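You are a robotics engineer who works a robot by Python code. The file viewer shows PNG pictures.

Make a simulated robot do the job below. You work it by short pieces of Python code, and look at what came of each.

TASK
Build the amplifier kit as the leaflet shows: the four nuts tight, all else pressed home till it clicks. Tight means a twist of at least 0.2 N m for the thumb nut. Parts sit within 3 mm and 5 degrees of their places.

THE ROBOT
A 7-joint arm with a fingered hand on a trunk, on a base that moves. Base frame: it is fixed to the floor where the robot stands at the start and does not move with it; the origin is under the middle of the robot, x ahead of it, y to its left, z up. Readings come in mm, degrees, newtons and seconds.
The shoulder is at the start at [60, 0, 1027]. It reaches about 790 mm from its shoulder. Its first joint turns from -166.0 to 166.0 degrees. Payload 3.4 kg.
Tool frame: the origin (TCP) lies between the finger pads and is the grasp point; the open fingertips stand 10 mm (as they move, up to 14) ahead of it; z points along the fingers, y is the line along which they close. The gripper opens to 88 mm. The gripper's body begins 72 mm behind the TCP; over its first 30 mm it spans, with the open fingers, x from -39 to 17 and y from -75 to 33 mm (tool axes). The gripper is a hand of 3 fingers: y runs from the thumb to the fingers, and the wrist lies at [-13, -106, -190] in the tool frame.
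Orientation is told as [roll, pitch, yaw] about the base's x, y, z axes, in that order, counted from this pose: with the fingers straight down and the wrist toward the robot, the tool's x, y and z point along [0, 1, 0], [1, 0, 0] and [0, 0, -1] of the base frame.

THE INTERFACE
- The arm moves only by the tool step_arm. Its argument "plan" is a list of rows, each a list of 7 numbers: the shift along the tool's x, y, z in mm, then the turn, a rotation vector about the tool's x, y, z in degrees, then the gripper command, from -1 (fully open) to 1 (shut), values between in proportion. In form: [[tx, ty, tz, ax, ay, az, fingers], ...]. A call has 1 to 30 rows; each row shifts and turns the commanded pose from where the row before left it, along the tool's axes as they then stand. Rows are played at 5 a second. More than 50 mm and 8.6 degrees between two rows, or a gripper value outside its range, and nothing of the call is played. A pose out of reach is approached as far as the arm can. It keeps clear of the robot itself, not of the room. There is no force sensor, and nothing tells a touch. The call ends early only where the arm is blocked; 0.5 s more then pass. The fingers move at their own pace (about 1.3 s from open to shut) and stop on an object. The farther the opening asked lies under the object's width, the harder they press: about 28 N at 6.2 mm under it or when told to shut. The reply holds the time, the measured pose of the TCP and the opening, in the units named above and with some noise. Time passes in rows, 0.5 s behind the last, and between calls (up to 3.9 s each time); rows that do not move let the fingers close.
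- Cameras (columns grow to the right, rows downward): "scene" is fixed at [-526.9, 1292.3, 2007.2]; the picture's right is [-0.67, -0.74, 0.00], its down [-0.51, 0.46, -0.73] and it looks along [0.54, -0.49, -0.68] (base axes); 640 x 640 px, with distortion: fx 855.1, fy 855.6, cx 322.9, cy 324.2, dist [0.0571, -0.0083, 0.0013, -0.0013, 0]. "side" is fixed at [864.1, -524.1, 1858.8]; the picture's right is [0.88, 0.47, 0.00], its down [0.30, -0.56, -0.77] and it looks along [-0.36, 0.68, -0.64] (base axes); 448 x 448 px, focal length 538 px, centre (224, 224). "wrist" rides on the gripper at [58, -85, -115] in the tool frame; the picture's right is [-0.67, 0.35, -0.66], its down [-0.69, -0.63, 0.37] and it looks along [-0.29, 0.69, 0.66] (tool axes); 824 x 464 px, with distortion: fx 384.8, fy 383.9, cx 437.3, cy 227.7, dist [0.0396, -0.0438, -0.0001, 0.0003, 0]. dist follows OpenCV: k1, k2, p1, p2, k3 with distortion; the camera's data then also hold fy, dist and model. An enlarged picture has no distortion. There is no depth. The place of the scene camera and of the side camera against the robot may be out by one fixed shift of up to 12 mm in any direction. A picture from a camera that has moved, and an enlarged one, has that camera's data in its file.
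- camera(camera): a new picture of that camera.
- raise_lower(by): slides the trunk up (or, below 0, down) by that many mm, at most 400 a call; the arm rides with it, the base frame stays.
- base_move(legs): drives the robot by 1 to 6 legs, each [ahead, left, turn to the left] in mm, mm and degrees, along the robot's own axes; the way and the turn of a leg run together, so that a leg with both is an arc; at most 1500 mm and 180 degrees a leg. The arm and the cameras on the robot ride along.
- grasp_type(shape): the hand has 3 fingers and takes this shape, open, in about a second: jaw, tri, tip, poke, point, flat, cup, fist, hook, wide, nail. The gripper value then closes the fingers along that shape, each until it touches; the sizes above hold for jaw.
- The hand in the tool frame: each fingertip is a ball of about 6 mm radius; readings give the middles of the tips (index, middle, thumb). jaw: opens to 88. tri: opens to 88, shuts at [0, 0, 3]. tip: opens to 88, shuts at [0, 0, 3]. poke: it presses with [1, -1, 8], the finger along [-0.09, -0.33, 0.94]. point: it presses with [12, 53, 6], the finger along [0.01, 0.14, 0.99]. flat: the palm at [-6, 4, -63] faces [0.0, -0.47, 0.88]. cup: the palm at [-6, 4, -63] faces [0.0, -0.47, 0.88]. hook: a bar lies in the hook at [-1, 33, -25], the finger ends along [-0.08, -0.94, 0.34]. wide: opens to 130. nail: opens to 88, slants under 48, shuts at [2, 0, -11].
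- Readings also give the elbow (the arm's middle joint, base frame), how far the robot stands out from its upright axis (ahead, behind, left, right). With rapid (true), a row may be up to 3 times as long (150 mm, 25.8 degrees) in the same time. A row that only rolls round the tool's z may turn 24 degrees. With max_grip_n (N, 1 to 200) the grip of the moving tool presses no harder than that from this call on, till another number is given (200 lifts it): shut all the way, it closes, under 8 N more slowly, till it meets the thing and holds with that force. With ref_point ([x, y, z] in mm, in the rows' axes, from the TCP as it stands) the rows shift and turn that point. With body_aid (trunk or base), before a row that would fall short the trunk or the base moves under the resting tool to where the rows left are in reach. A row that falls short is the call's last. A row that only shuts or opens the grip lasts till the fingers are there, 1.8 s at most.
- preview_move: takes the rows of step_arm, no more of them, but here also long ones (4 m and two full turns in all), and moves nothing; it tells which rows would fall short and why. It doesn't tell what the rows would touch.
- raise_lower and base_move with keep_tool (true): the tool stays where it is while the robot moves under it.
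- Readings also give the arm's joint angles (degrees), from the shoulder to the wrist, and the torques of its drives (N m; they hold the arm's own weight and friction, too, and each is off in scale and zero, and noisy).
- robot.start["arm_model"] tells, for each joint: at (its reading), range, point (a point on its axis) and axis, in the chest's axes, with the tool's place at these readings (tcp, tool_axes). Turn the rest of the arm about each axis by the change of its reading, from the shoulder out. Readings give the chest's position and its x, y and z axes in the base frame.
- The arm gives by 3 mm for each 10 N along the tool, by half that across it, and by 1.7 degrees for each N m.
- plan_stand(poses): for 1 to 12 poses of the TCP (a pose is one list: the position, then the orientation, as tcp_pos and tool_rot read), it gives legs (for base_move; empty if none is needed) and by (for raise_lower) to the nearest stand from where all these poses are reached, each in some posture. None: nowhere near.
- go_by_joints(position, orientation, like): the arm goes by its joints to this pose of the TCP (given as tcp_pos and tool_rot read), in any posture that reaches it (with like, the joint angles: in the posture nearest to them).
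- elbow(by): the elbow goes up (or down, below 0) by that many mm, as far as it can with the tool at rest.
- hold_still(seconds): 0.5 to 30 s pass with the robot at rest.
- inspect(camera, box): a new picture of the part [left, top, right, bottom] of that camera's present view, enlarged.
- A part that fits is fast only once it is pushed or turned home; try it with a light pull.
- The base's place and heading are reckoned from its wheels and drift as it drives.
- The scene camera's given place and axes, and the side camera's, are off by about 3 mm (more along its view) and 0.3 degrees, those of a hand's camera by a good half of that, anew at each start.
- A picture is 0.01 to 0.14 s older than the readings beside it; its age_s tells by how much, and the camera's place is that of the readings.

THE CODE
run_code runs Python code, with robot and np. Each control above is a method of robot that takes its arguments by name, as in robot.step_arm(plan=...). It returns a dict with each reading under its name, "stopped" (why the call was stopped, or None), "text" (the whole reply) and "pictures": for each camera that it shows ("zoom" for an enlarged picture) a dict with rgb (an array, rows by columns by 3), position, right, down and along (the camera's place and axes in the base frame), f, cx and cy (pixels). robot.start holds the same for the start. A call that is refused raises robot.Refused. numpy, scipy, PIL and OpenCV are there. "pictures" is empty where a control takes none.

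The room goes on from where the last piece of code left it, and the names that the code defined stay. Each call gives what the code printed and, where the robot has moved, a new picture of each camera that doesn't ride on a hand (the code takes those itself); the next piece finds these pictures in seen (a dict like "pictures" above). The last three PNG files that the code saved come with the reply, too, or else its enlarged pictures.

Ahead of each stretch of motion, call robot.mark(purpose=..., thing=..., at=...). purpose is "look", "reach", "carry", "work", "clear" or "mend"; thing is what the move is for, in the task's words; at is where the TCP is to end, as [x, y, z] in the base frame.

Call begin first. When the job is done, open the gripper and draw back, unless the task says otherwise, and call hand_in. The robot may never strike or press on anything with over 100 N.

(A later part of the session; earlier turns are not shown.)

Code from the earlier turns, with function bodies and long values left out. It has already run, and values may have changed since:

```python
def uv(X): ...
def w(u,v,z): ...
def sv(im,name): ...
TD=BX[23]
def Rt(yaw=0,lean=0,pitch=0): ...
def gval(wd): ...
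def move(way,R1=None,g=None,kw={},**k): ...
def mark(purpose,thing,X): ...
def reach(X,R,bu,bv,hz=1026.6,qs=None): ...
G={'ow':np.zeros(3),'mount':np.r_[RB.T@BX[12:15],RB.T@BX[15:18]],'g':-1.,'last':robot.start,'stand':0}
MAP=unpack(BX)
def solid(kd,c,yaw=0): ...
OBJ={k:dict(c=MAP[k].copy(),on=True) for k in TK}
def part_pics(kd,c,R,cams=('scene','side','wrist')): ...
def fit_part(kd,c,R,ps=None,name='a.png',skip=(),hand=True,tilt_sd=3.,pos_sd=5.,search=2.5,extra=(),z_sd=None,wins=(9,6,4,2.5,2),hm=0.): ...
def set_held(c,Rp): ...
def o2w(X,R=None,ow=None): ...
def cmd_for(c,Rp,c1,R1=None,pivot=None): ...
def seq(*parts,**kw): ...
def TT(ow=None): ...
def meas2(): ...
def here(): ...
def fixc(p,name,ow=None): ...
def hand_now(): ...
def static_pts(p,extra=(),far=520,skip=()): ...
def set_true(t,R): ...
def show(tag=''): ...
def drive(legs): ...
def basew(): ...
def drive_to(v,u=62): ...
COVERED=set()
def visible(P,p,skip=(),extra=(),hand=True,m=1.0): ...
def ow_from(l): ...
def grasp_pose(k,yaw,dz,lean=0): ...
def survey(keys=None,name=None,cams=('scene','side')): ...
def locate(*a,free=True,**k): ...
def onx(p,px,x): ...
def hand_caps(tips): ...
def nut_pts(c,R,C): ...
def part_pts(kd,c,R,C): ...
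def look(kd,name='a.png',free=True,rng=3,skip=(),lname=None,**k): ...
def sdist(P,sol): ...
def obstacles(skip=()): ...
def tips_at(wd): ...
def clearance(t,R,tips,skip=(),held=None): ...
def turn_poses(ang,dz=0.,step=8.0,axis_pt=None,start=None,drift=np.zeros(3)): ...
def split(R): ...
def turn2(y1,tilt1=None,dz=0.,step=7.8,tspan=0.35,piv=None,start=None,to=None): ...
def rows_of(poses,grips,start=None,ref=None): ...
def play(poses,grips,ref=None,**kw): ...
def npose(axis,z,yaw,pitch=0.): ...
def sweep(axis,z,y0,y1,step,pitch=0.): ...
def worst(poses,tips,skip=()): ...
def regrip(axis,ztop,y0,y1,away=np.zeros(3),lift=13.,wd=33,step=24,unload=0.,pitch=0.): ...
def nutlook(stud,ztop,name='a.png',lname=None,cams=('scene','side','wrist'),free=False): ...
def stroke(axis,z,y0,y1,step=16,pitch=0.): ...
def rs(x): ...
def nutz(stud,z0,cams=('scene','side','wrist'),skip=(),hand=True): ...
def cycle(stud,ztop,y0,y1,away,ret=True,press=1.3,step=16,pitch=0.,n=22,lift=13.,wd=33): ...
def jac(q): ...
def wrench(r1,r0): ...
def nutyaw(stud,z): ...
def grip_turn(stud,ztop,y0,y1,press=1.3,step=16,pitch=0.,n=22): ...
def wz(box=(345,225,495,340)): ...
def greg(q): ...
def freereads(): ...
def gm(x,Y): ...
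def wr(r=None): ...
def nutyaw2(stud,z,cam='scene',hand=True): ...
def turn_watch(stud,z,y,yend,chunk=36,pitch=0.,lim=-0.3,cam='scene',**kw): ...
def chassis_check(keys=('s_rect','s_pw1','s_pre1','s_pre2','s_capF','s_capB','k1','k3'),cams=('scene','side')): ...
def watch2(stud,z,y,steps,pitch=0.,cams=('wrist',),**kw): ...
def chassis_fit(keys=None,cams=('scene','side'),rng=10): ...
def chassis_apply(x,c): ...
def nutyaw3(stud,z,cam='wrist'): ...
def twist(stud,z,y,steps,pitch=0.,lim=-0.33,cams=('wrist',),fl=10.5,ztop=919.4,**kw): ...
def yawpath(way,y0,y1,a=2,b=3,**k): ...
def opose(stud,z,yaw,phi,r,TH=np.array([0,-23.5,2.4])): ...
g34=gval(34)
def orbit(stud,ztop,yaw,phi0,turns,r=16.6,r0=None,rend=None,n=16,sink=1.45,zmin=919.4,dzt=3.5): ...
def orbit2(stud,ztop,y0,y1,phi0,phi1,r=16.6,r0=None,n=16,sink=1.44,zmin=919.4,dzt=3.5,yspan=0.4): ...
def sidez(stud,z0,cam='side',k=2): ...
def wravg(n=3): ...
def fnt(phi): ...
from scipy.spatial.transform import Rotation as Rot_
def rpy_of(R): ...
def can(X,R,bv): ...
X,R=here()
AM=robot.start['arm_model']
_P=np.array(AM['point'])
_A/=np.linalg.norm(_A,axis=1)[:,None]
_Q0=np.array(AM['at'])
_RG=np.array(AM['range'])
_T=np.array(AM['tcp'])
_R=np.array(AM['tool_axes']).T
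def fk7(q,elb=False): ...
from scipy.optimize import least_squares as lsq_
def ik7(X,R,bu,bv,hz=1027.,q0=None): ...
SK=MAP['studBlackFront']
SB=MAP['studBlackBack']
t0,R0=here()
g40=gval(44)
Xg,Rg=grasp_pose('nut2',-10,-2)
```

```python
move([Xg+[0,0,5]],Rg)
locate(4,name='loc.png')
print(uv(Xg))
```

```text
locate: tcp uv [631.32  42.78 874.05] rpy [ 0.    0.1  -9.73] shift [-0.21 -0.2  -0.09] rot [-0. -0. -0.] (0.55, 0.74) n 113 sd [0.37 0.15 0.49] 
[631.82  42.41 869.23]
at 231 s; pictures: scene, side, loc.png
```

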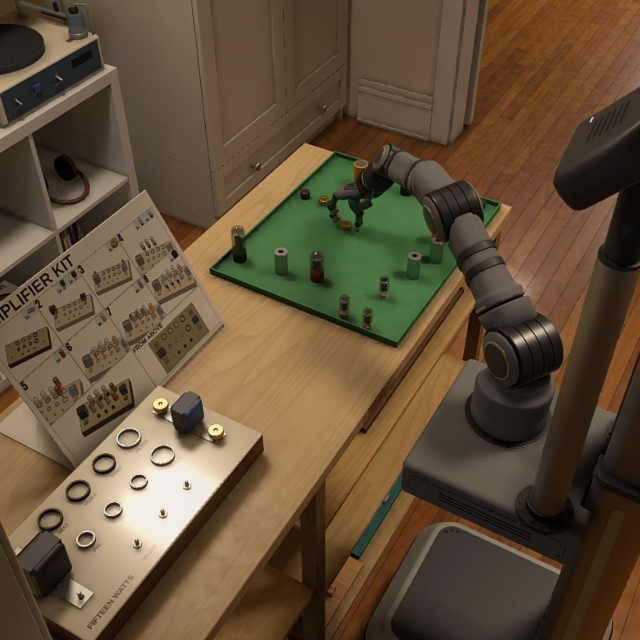

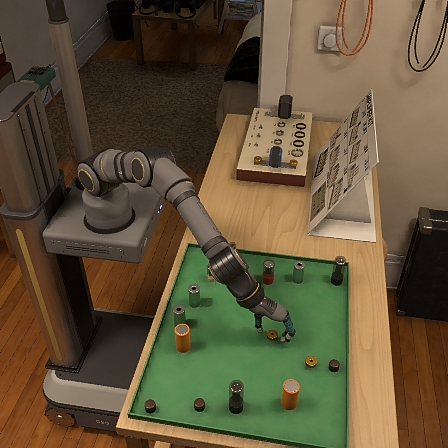

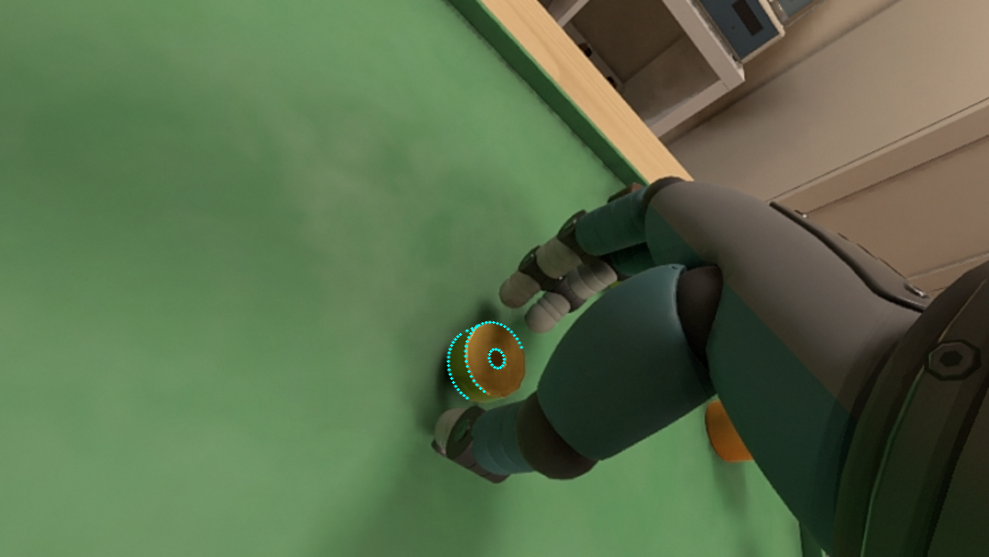

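```python
seq(dict(way=[Xg],R1=Rg,g=g34,v=6),('g',1.0),max_grip_n=12); show()
assert 14<G['last']['gripper_width']<24
OBJ['nut2']['on']=False
set_held(OBJ['nut2']['c'],np.eye(3)) if False else None
mark('carry','thumb nut',np.r_[SK[:2],921.0])
move([Xg+[0,0,120],w(517,603,1015)],Rt(134),g=1.0,rspan=(0.2,1)); show()
def proj_(p,X):
    d=np.array(X)-np.array(p['position']); z=d@np.array(p['along'])
    return np.array([p['cx']+p['f']*(d@np.array(p['right']))/z,p['cy']+p['f']*(d@np.array(p['down']))/z])
import cv2
p=robot.inspect(camera='side',box=[60,0,280,220])['pictures']['zoom']
im=cv2.resize((255*(p['rgb']/255.)**0.6).astype(np.uint8),None,fx=2.2,fy=2.2,interpolation=cv2.INTER_CUBIC)
for bv,col in ((820,(0,255,0)),(920,(255,0,0))):
    for z in (0,300):
        pts=np.array([proj_(p,w(62+a,bv+b,z))*2.2 for a,b in ((-279,-278),(279,-278),(279,278),(-279,278))]).astype(np.int32)
        cv2.polylines(im,[pts],True,col,1)
sv(im,'a.png')
```

```text
t 233.4 tcp uv [631.55  42.83 870.37] rpy [-0.    0.1  -9.77] meas-cmd [-0.26  0.42  1.14] [-0.02  0.1   0.23] open 19.6 tips [[5.4, 13.0, 3.1], [-9.3, 14.0, 2.5], [0.1, -16.3, 2.0]] 
 t 239.3 tcp uv [ 516.06  603.86 1015.36] rpy [ -0.32   0.15 134.  ] meas-cmd [-0.94  0.86  0.36] [ 0.21 -0.28  0.  ] open 18.9 tips [[5.4, 13.0, 3.1], [-8.4, 13.2, 2.8], [0.1, -16.3, 2.0]]
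at 239 s; pictures: scene, side, a.png
```

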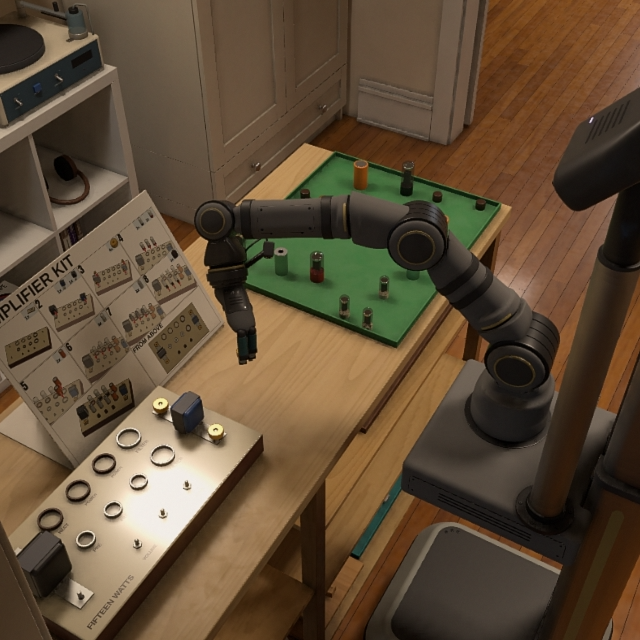

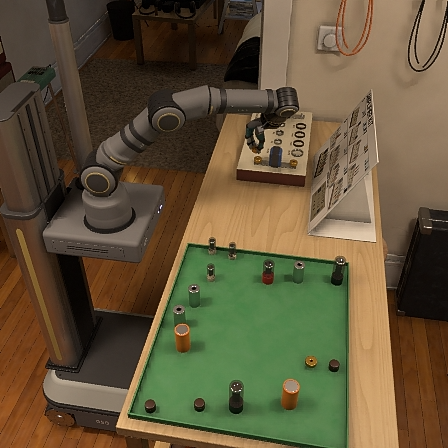

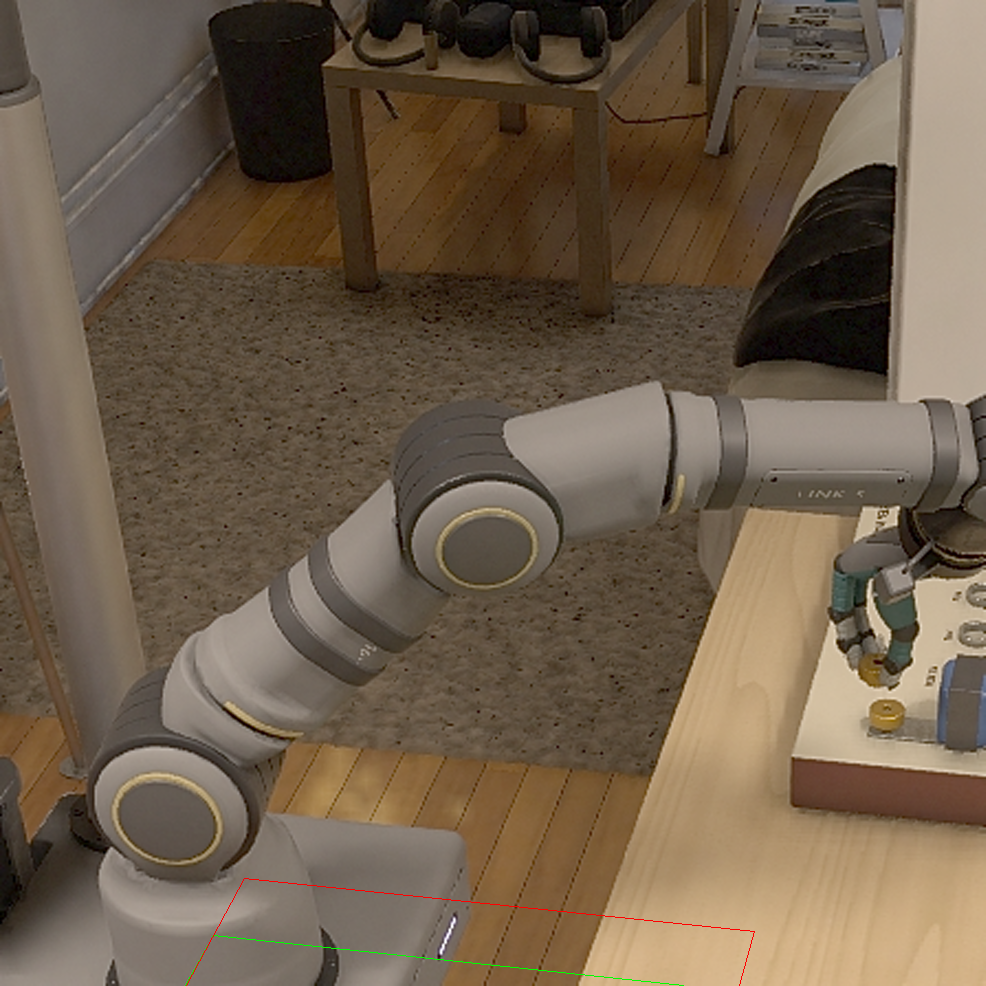

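```python
drive_to(820)
G['held']=(np.array([-0.6,-1.6,-2.0]),G['held'][1])
c,Rp=look('nut',hm=-1,free=True,rng=14,lname='loc.png')
print(basew(), uv(SK))
```

```text
locate: tcp uv [ 519.56 1038.98 1015.49] rpy [  0.17   0.4  133.7 ] shift [-1.99 -0.45 -0.88] rot [-0.47 -0.12 -0.06] (0.31, 0.73) n 225 sd [0.11 0.19 0.19] 
part nut uv [ 522.18 1039.73 1017.44] lean to u,v (deg) [-1.06  0.82] yaw 153.07 (0.43, 0.75) sd [0.08 0.1  0.13 0.61 0.56 1.31] [('scene', 29), ('side', 66), ('wrist', 61)]
in hand [-2.41 -1.27 -1.95] tilt [0.37 0.92]
[ 63.84 827.6   -0.38] [ 516.82 1032.74  917.32]
at 242 s; pictures: scene, side, loc.png, a.png
```

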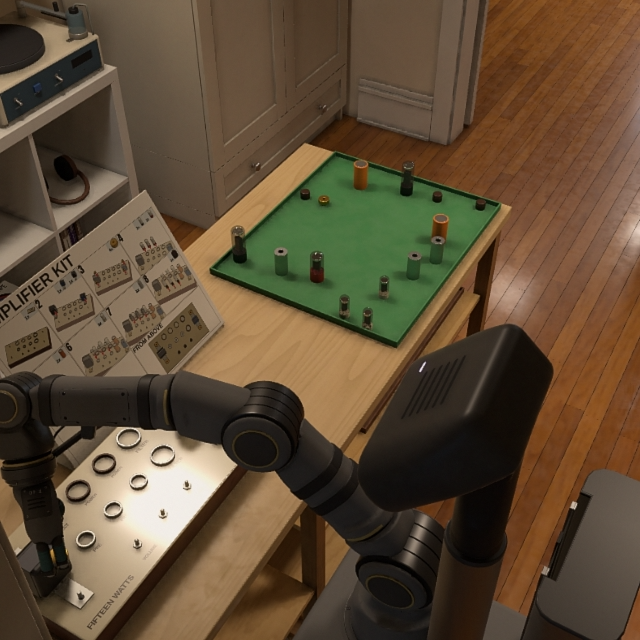

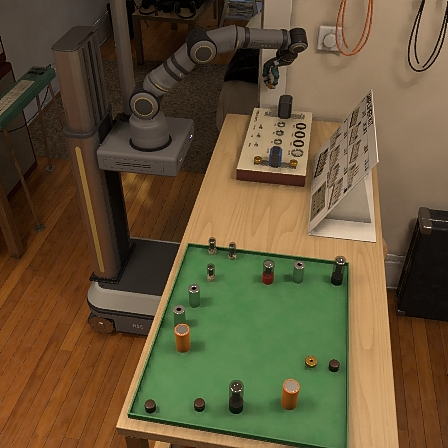

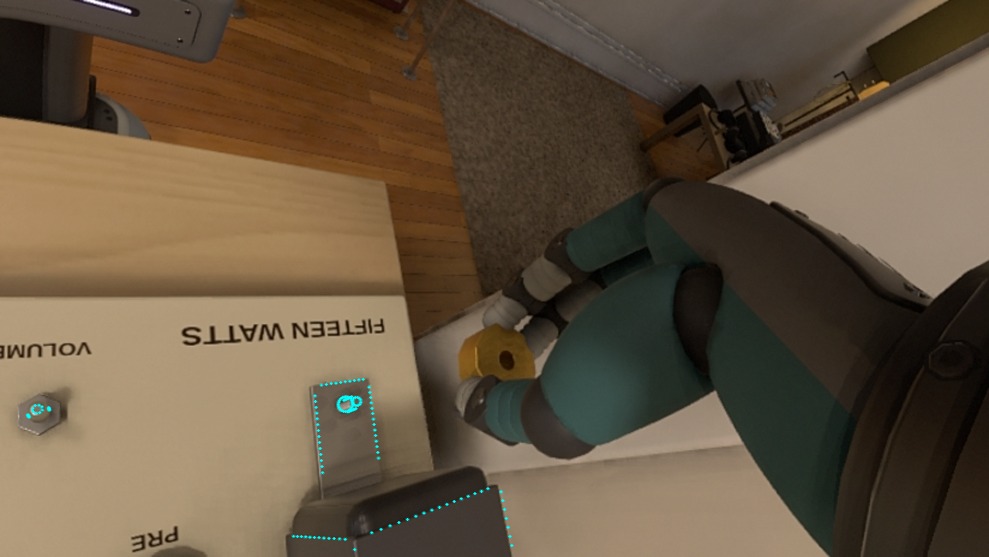

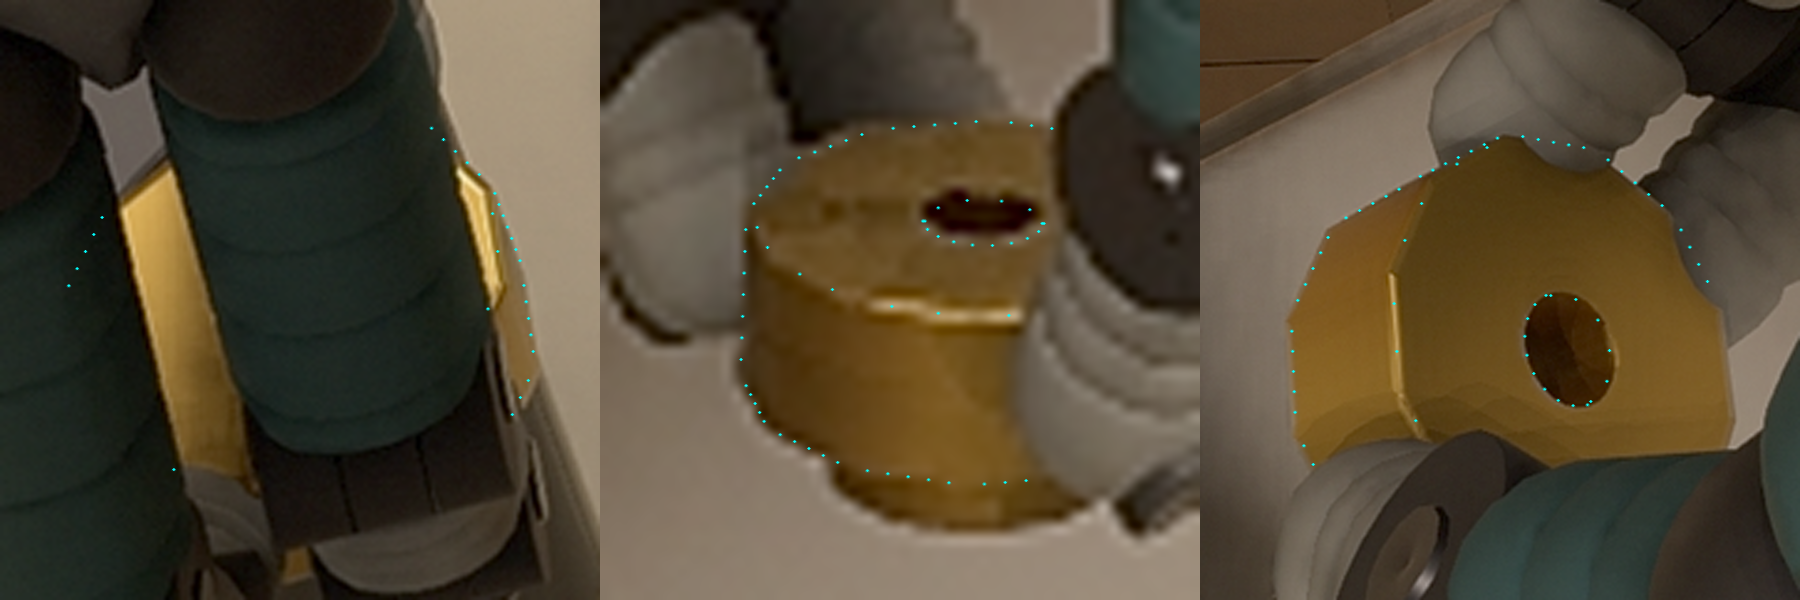

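```python
X,R=cmd_for(c,Rp,np.r_[SK[:2],935.5])
print(clearance(X,R,tips_at(19)), clearance(X-[0,0,14],R,tips_at(19)))
move([X+[0,0,45],X],R,rad=20)
c,Rp=look('nut',hm=-1,free=True,rng=4,lname='loc.png')
```

```text
(12.1, 'black', 10) (7.6, 'black', 11)
locate: tcp uv [ 513.42 1031.96  933.8 ] rpy [  0.15  -1.27 133.71] shift [ 0.1  -1.02  0.53] rot [-0.   -0.   -0.02] (0.2, 0.9) n 87 sd [0.04 0.06 0.1 ] 
part nut uv [ 515.85 1032.94  935.18] lean to u,v (deg) [-1.01 -1.45] yaw 151.83 (0.51, 0.78) sd [0.09 0.1  0.14 0.73 0.79 1.2 ] [('scene', 27), ('side', 58), ('wrist', 53)]
in hand [-2.42 -0.94 -1.41] tilt [1.87 0.92]
at 243 s; pictures: scene, side, loc.png, a.png
```

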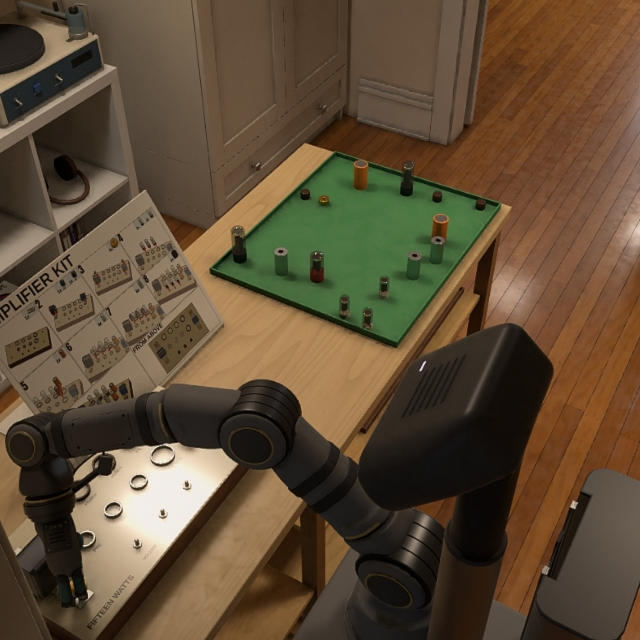

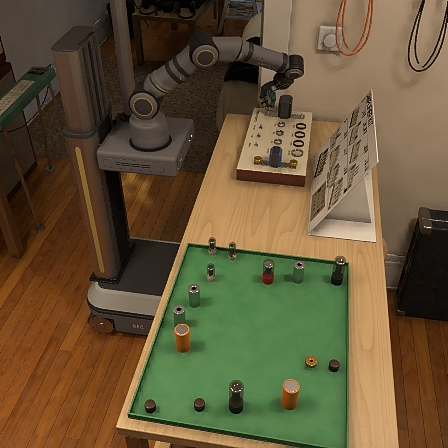

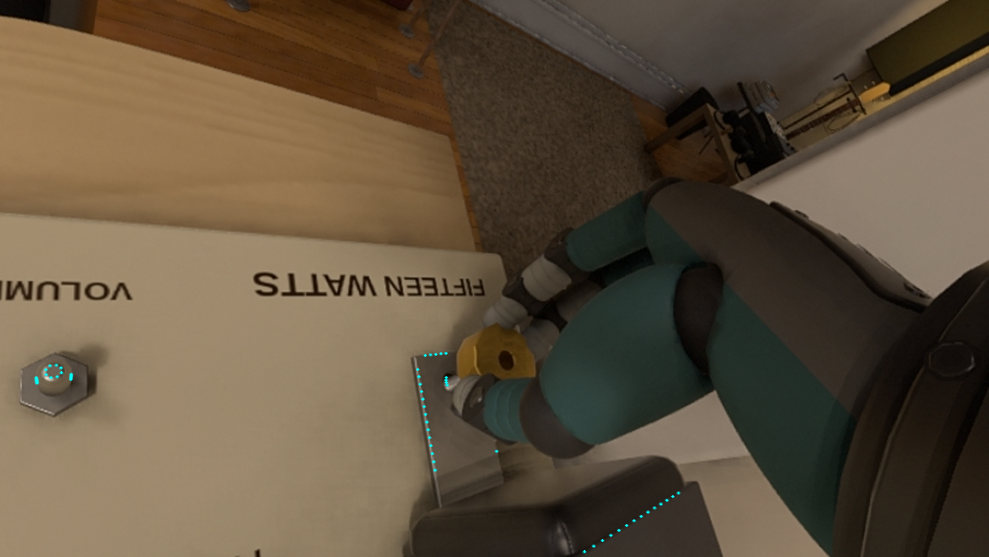

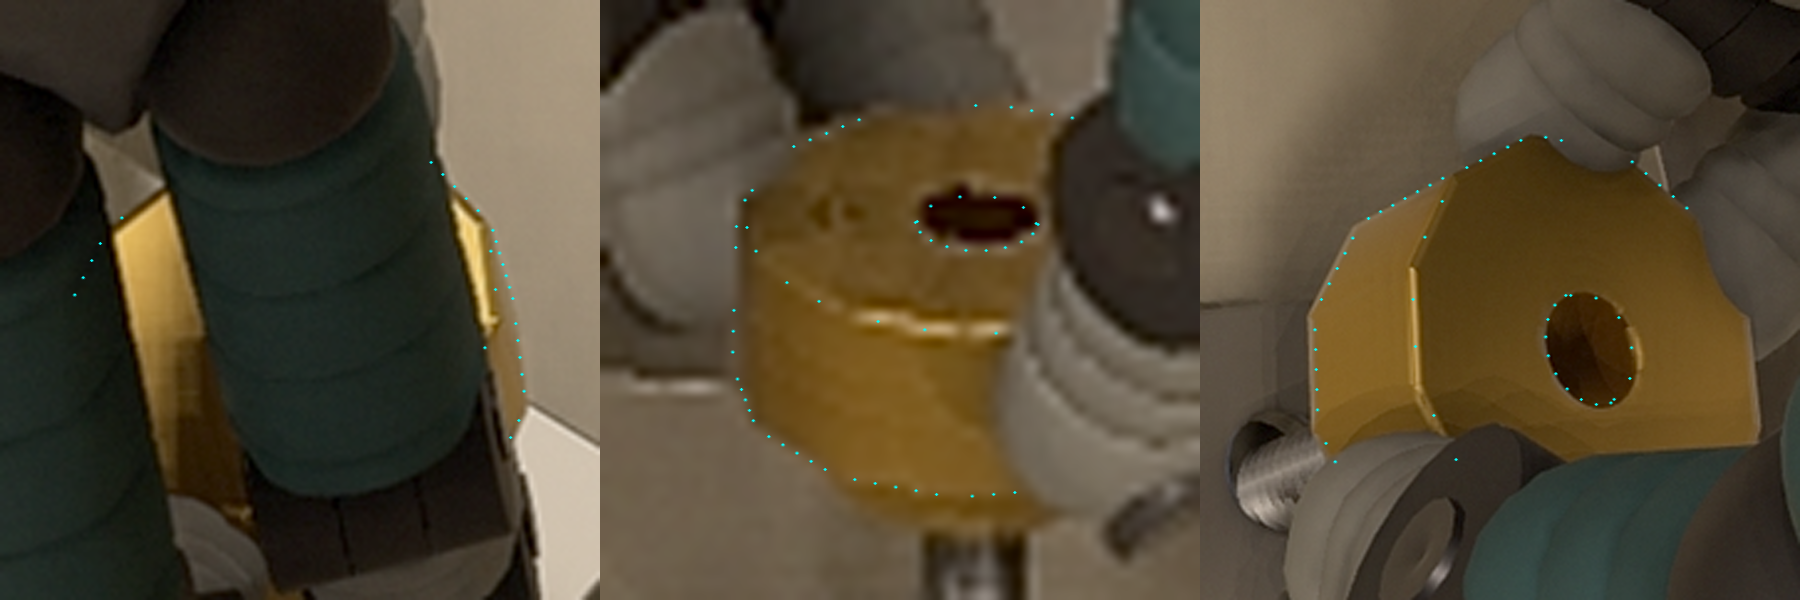

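```python
W0=wr()*np.array([1,1,1,0,0,0]); print(W0)
X1,R1=cmd_for(c,Rp,np.r_[SK[:2],933.2])
X2=X1-[0,0,11.2]
move([X1,X2],R1,v=4,rad=0.8,rspan=(0,0.2))
print(wr()-W0)
c,Rp=look('nut',hm=-1,free=False)
```

```text
[-0.27 -0.58  1.24 -0.   -0.   -0.  ]
[ 2.34 -0.12 -2.96  0.02  0.01  0.01]
locate: tcp uv [ 514.49 1031.51  922.37] rpy [  1.5   -1.03 133.68] shift [0.23 0.07 0.69] rot [-0.    0.01 -0.02] (0.28, 0.91) n 66 sd [0.05 0.06 0.12] ('true-cmd', array([ 0.12, -0.23,  1.68]))
part nut uv [ 516.65 1032.75  923.47] lean to u,v (deg) [-0.58  0.01] yaw 151.09 (0.5, 0.71) sd [0.09 0.08 0.12 0.58 0.75 1.26] [('scene', 30), ('side', 57), ('wrist', 54)]
in hand [-2.39 -0.57 -1.17] tilt [1.91 1.45]
at 245 s; pictures: scene, side, a.png
```

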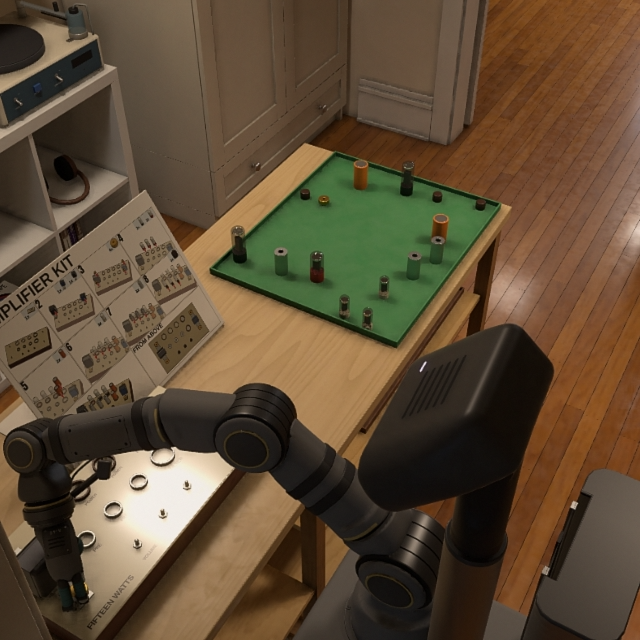

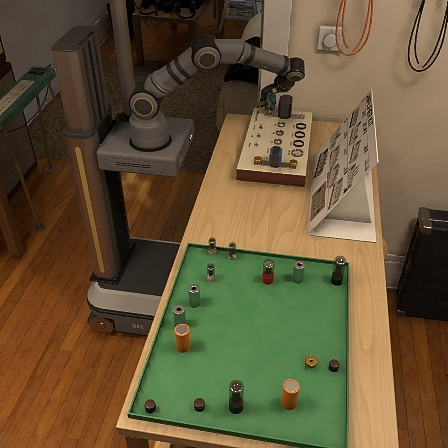

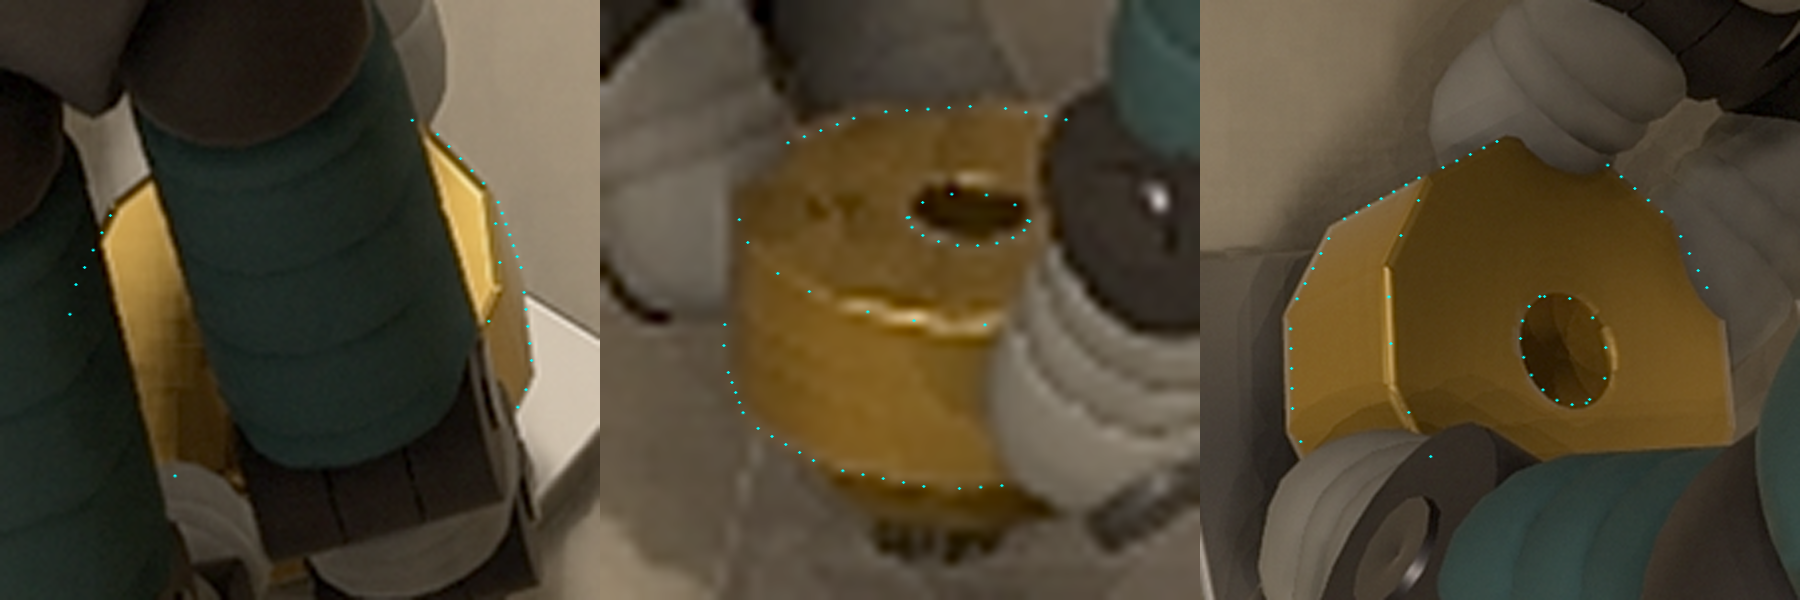

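```python
for yaw in (70,80,90,100,110,120,130,140):
    P=[opose(SK,916,yaw,ph,14) for ph in range(0,360,15)]
    print('front',yaw,worst(P,tips_at(34)), worst([npose(SK,915,yaw)],tips_at(34)))
for yaw in (40,50,60,70,80,90,100,110):
    P=[opose(SB,916,yaw,ph,14) for ph in range(0,360,15)]
    print('back',yaw,worst(P,tips_at(34)), worst([npose(SB,915,yaw)],tips_at(34)))
print([o[0] for o in obstacles()])
def wallgap(poses):
    m=1e9
    for t,R in poses:
        t,R=o2w(t,R)
        for s in hand_caps(tips_at(34)):
            for e in s[:2]:
                q=uv(t+R@np.array(e)); m=min(m,1121-q[1]-s[2])
    return round(m,1)
try:
    print(hand_caps(tips_at(34)))
    print([ (y,wallgap([opose(SK,916,y,ph,14) for ph in range(0,360,15)])) for y in (80,90,110,130)])
except Exception as e: print(e)
```

```text
front 70 (-0.6, 'black', 6, 70) (6.4, 'black', 8, 70)
front 80 (4.2, 'wall', 5, 80) (12.4, 'black', 8, 80)
front 90 (4.3, 'wall', 8, 90) (18.6, 'black', 8, 90)
front 100 (3.2, 'wall', 8, 100) (22.1, 'black', 11, 100)
front 110 (4.0, 'wall', 8, 110) (16.8, 'black', 11, 110)
front 120 (6.6, 'wall', 8, 120) (11.6, 'black', 11, 120)
front 130 (6.9, 'black', 11, 130) (6.7, 'black', 11, 130)
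front 140 (5.6, 'black', 11, 140) (2.5, 'black', 11, 140)
back 40 (2.6, 'black', 11, 40) (-1.1, 'black', 11, 40)
back 50 (3.0, 'black', 11, 50) (2.0, 'black', 11, 50)
back 60 (3.7, 'black', 11, 60) (5.7, 'black', 11, 60)
back 70 (4.6, 'black', 11, 70) (10.2, 'black', 11, 70)
back 80 (5.6, 'black', 11, 80) (15.3, 'black', 11, 80)
back 90 (5.7, 'wall', 8, 90) (20.5, 'black', 11, 90)
back 100 (4.6, 'wall', 8, 100) (17.1, 'black', 5, 100)
back 110 (3.7, 'black', 3, 110) (11.1, 'black', 5, 110)
['capA', 'capB', 'sh1', 'sh2', 'sh3', 'nut1', 'knob1', 'knob2', 'knob3', 'pwA', 'pwB', 'red', 't1', 't2', 't3', 'black', 'black', 'blue', 'blue', 'nutBB', 'nutBF', 'wall']
[([-5, -15, -88], [-10, -60, -120], 26), ([-3, 12, -78], [-5, -20, -90], 19), ([-10, -60, -120], [-13, -106, -190], 42), (array([ 5. , 22.7,  3. ]), array([ 5.6 , 31.34, -8.13]), 6.8), (array([ 5.6 , 31.34, -8.13]), array([  6.5 ,  37.35, -30.27]), 7.5), (array([  6.5 ,  37.35, -30.27]), [8, 29, -70], 9), (array([-9.3, 23. ,  3. ]), array([-10.24,  31.56,  -8.15]), 6.8), (array([-10.24,  31.56,  -8.15]), array([-11.65,  37.5 , -30.3 ]), 7.5), (array([-11.65,  37.5 , -30.3 ]), [-14, 29, -70], 9), (array([  0. , -24.5,   2.5]), array([  1.  , -28.56, -14.  ]), 7.8), (array([  1.  , -28.56, -14.  ]), array([  4.  , -34.05, -40.  ]), 8.8), (array([  4.  , -31.05, -52.  ]), [5, -22, -72], 15)]
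[(80, np.float64(4.2)), (90, np.float64(4.3)), (110, np.float64(4.0)), (130, np.float64(11.0))]
at 245 s; pictures: none, as the robot has not moved
```

```python
mark('work','thumb nut',np.r_[SK[:2],918.0])
g26=gval(26); TH=np.array([0,-19.0,2.0])
P1=turn2(94,None,-0.3)
P2=orbit2(SK,923.2,94,94,-86,-86-900,r=10.3,r0=17.5,dzt=3.5,sink=1.0,n=15)
print(worst([opose(SK,916,94,ph,13.5,TH) for ph in range(0,360,15)],tips_at(26)))
print(len(P1),len(P2))
PP=P1+[opose(SK,919.7,94,-86,17.5,TH)]+P2
play(PP,[1.0]*len(P1)+[g26]*(len(P2)+1)); show()
fnt(94)
print(sidez(SK,921.0),sidez(SK,921.0,'scene'))
```

```text
(10.6, 'wall', 8, 94)
6 38
 t 254.8 tcp uv [ 513.94 1064.38  918.52] rpy [-0.02 -0.09 94.18] meas-cmd [-0.83  2.42 -0.68] [0.09 0.01 0.18] open 23.1 tips [[5.5, 16.8, 3.0], [-10.2, 16.4, 2.7], [-3.6, -11.4, 0.4]] 
phi 94 N 4.7 T 2.1 Fz -3.0 thumb [-3.6, -11.4, 0.4]
[(921.45, 13.6, (0.29, 0.93), 92), (921.49, 25.7, (0.29, 0.93), 92)] [(920.27, 5.3, (0.26, 0.92), 52), (920.27, 5.5, (0.29, 0.93), 54)]
at 255 s; pictures: scene, side, 3272_zoom.png, 3291_zoom.png, 3310_zoom.png
```

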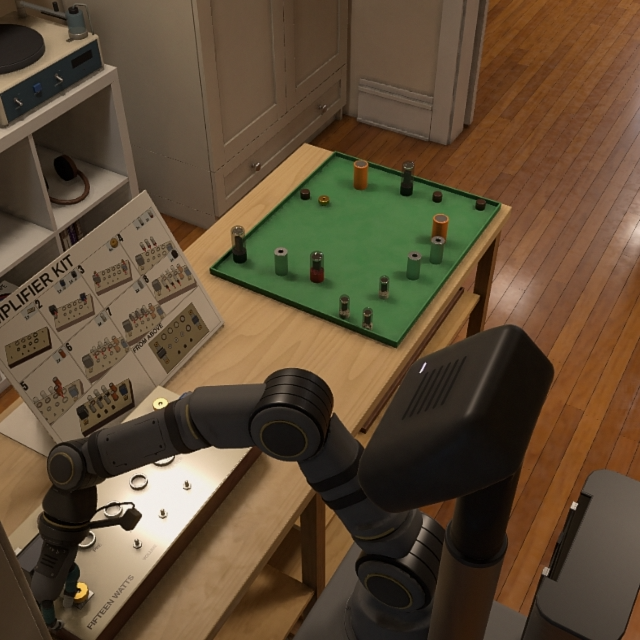

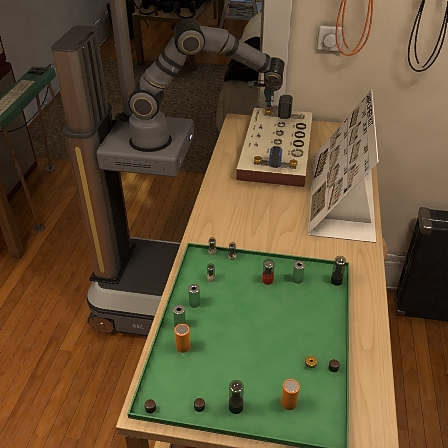

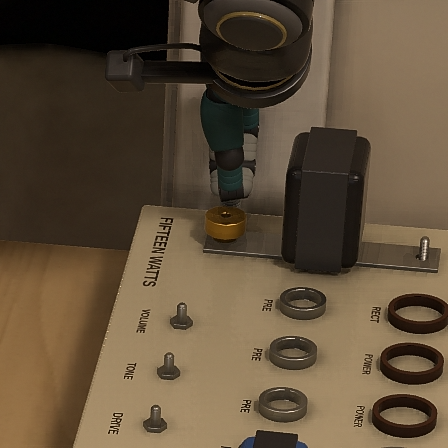

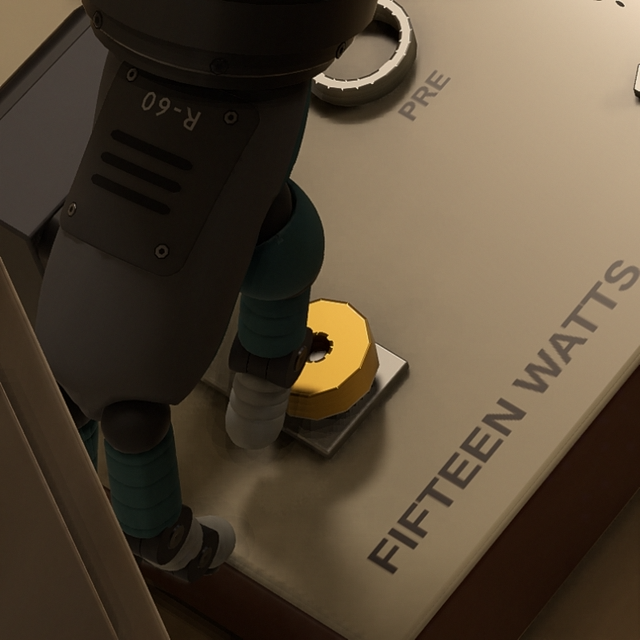

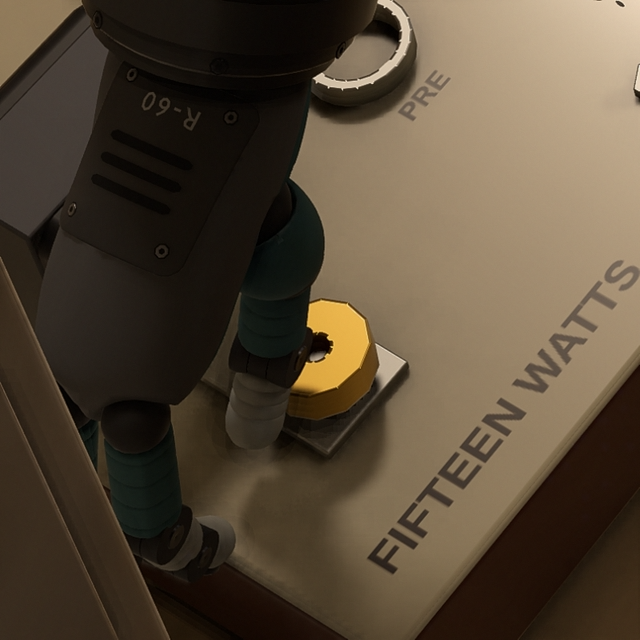

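```python
c0=np.r_[SK[:2],920.8]
for i in range(2):
    c,Rp=fit_part('nut',c0,np.eye(3),ps=part_pics('nut',c0,np.eye(3),('scene','side')),name='a.png',hm=1,search=1.5,tilt_sd=0.3)[:2]
chassis_fit(rng=0)
```

```text
part nut uv [ 516.59 1033.31  921.16] lean to u,v (deg) [0.62 1.75] yaw -25.0 (0.36, 0.89) sd [0.1  0.07 0.14 0.29 0.29 1.75] [('scene', 49), ('side', 91)]
part nut uv [ 516.59 1033.31  921.16] lean to u,v (deg) [0.63 1.73] yaw -25.0 (0.37, 0.87) sd [0.1  0.07 0.13 0.29 0.29 1.75] [('scene', 49), ('side', 91)]
chassis shift u,v,yaw [ 0.04 -0.01 -0.03] (0.4, 0.78)
at 255 s; pictures: a.png, ch.png
```

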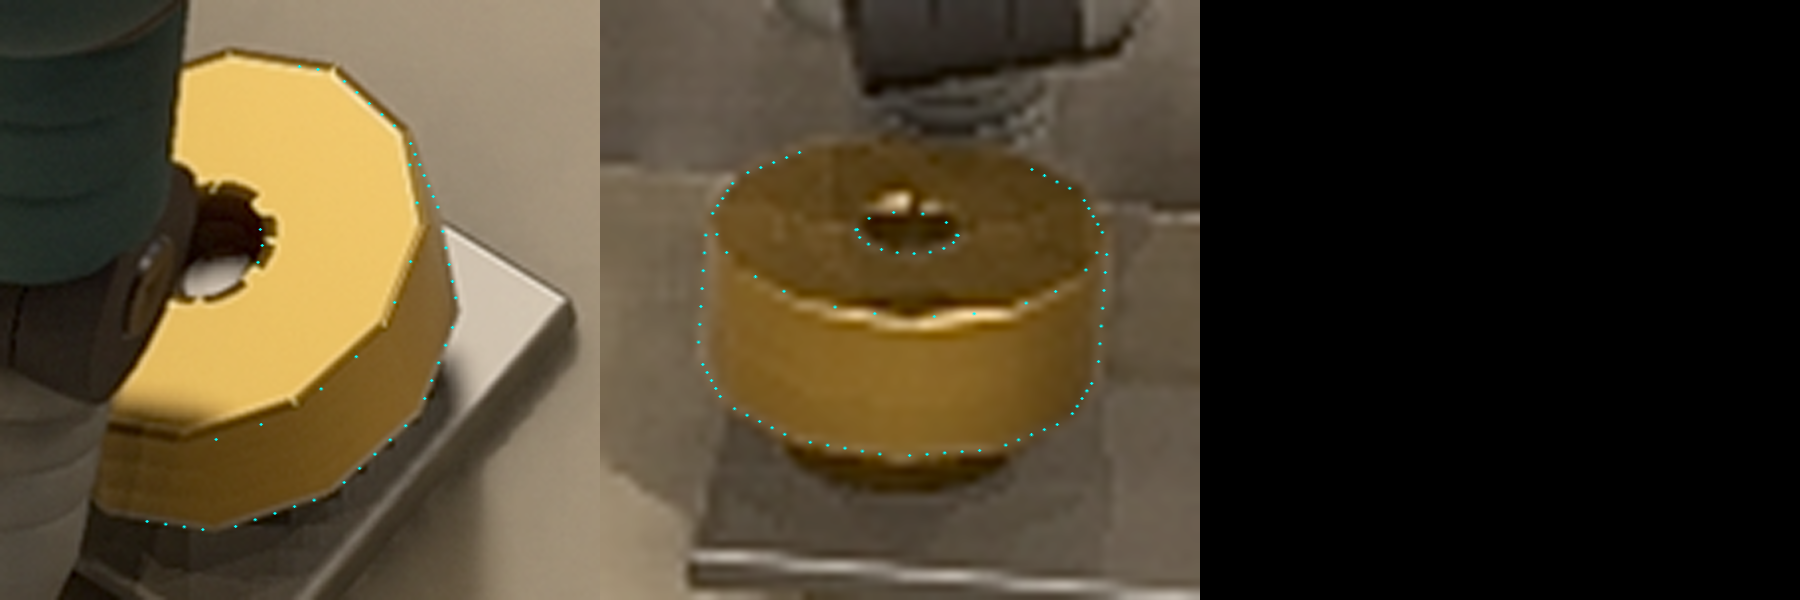

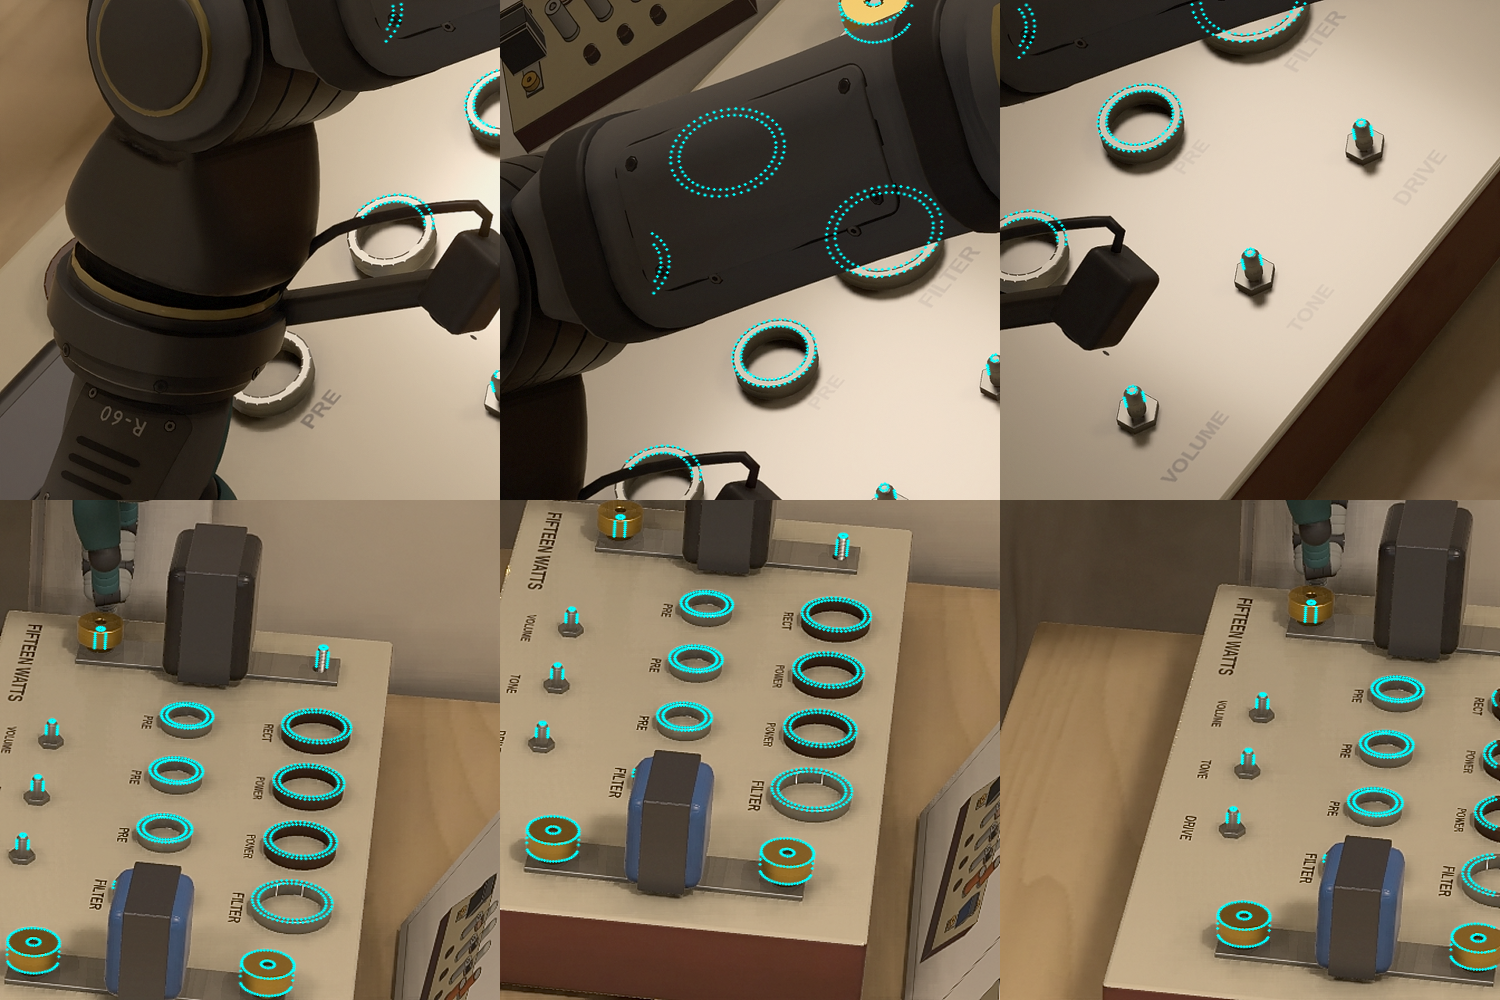

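```python
P=orbit2(SK,921.0,94,130,94,-770,r=10.3,dzt=3.5,sink=0.85,n=15,yspan=0.2)
print(worst(P,tips_at(26)))
P.append(npose(SK,915.6,130))
play(P,[g26]*len(P)); show(); print(wr()-W0)
c,Rp=look('nut',hm=-1,free=False) if False else (None,None)
locate(3,extra=[solid('nut',np.r_[SK[:2],919.4])],free=False,name='loc.png')
c0=np.r_[SK[:2],919.5]
c,Rp=fit_part('nut',c0,np.eye(3),name='a.png',hm=-1,search=1.5,tilt_sd=0.3)[:2]
t,Rh=G['true'][1:]; print('in hand',Rh.T@(c-t))
```

```text
(9.7, 'black', 11, 123)
 t 263.8 tcp uv [ 517.25 1033.15  915.85] rpy [ -0.45  -0.01 129.71] meas-cmd [ 1.53  0.26 -2.8 ] [ 0.38 -0.23 -0.29] open 25.3 tips [[5.0, 18.9, 3.0], [-9.7, 19.0, 3.1], [1.1, -19.2, 4.0]] 
[ 0.24  0.56 -1.29 -0.03  0.01 -0.03]
locate: tcp uv [ 516.7  1032.99  915.83] rpy [ -0.44  -0.01 129.62] shift [-0.56 -0.16  0.03] rot [-0.    0.01 -0.09] (0.26, 0.82) n 50 sd [0.08 0.04 0.12] ('true-cmd', array([ 1.01,  0.16, -2.77]))
part nut uv [ 516.69 1032.61  919.49] lean to u,v (deg) [-0.02 -1.31] yaw -0.94 (0.47, 0.75) sd [0.06 0.06 0.09 0.28 0.54 1.06] [('scene', 48), ('side', 71), ('wrist', 67)]
in hand [ 0.22 -0.28 -3.66]
at 271 s; pictures: scene, side, loc.png, a.png
```

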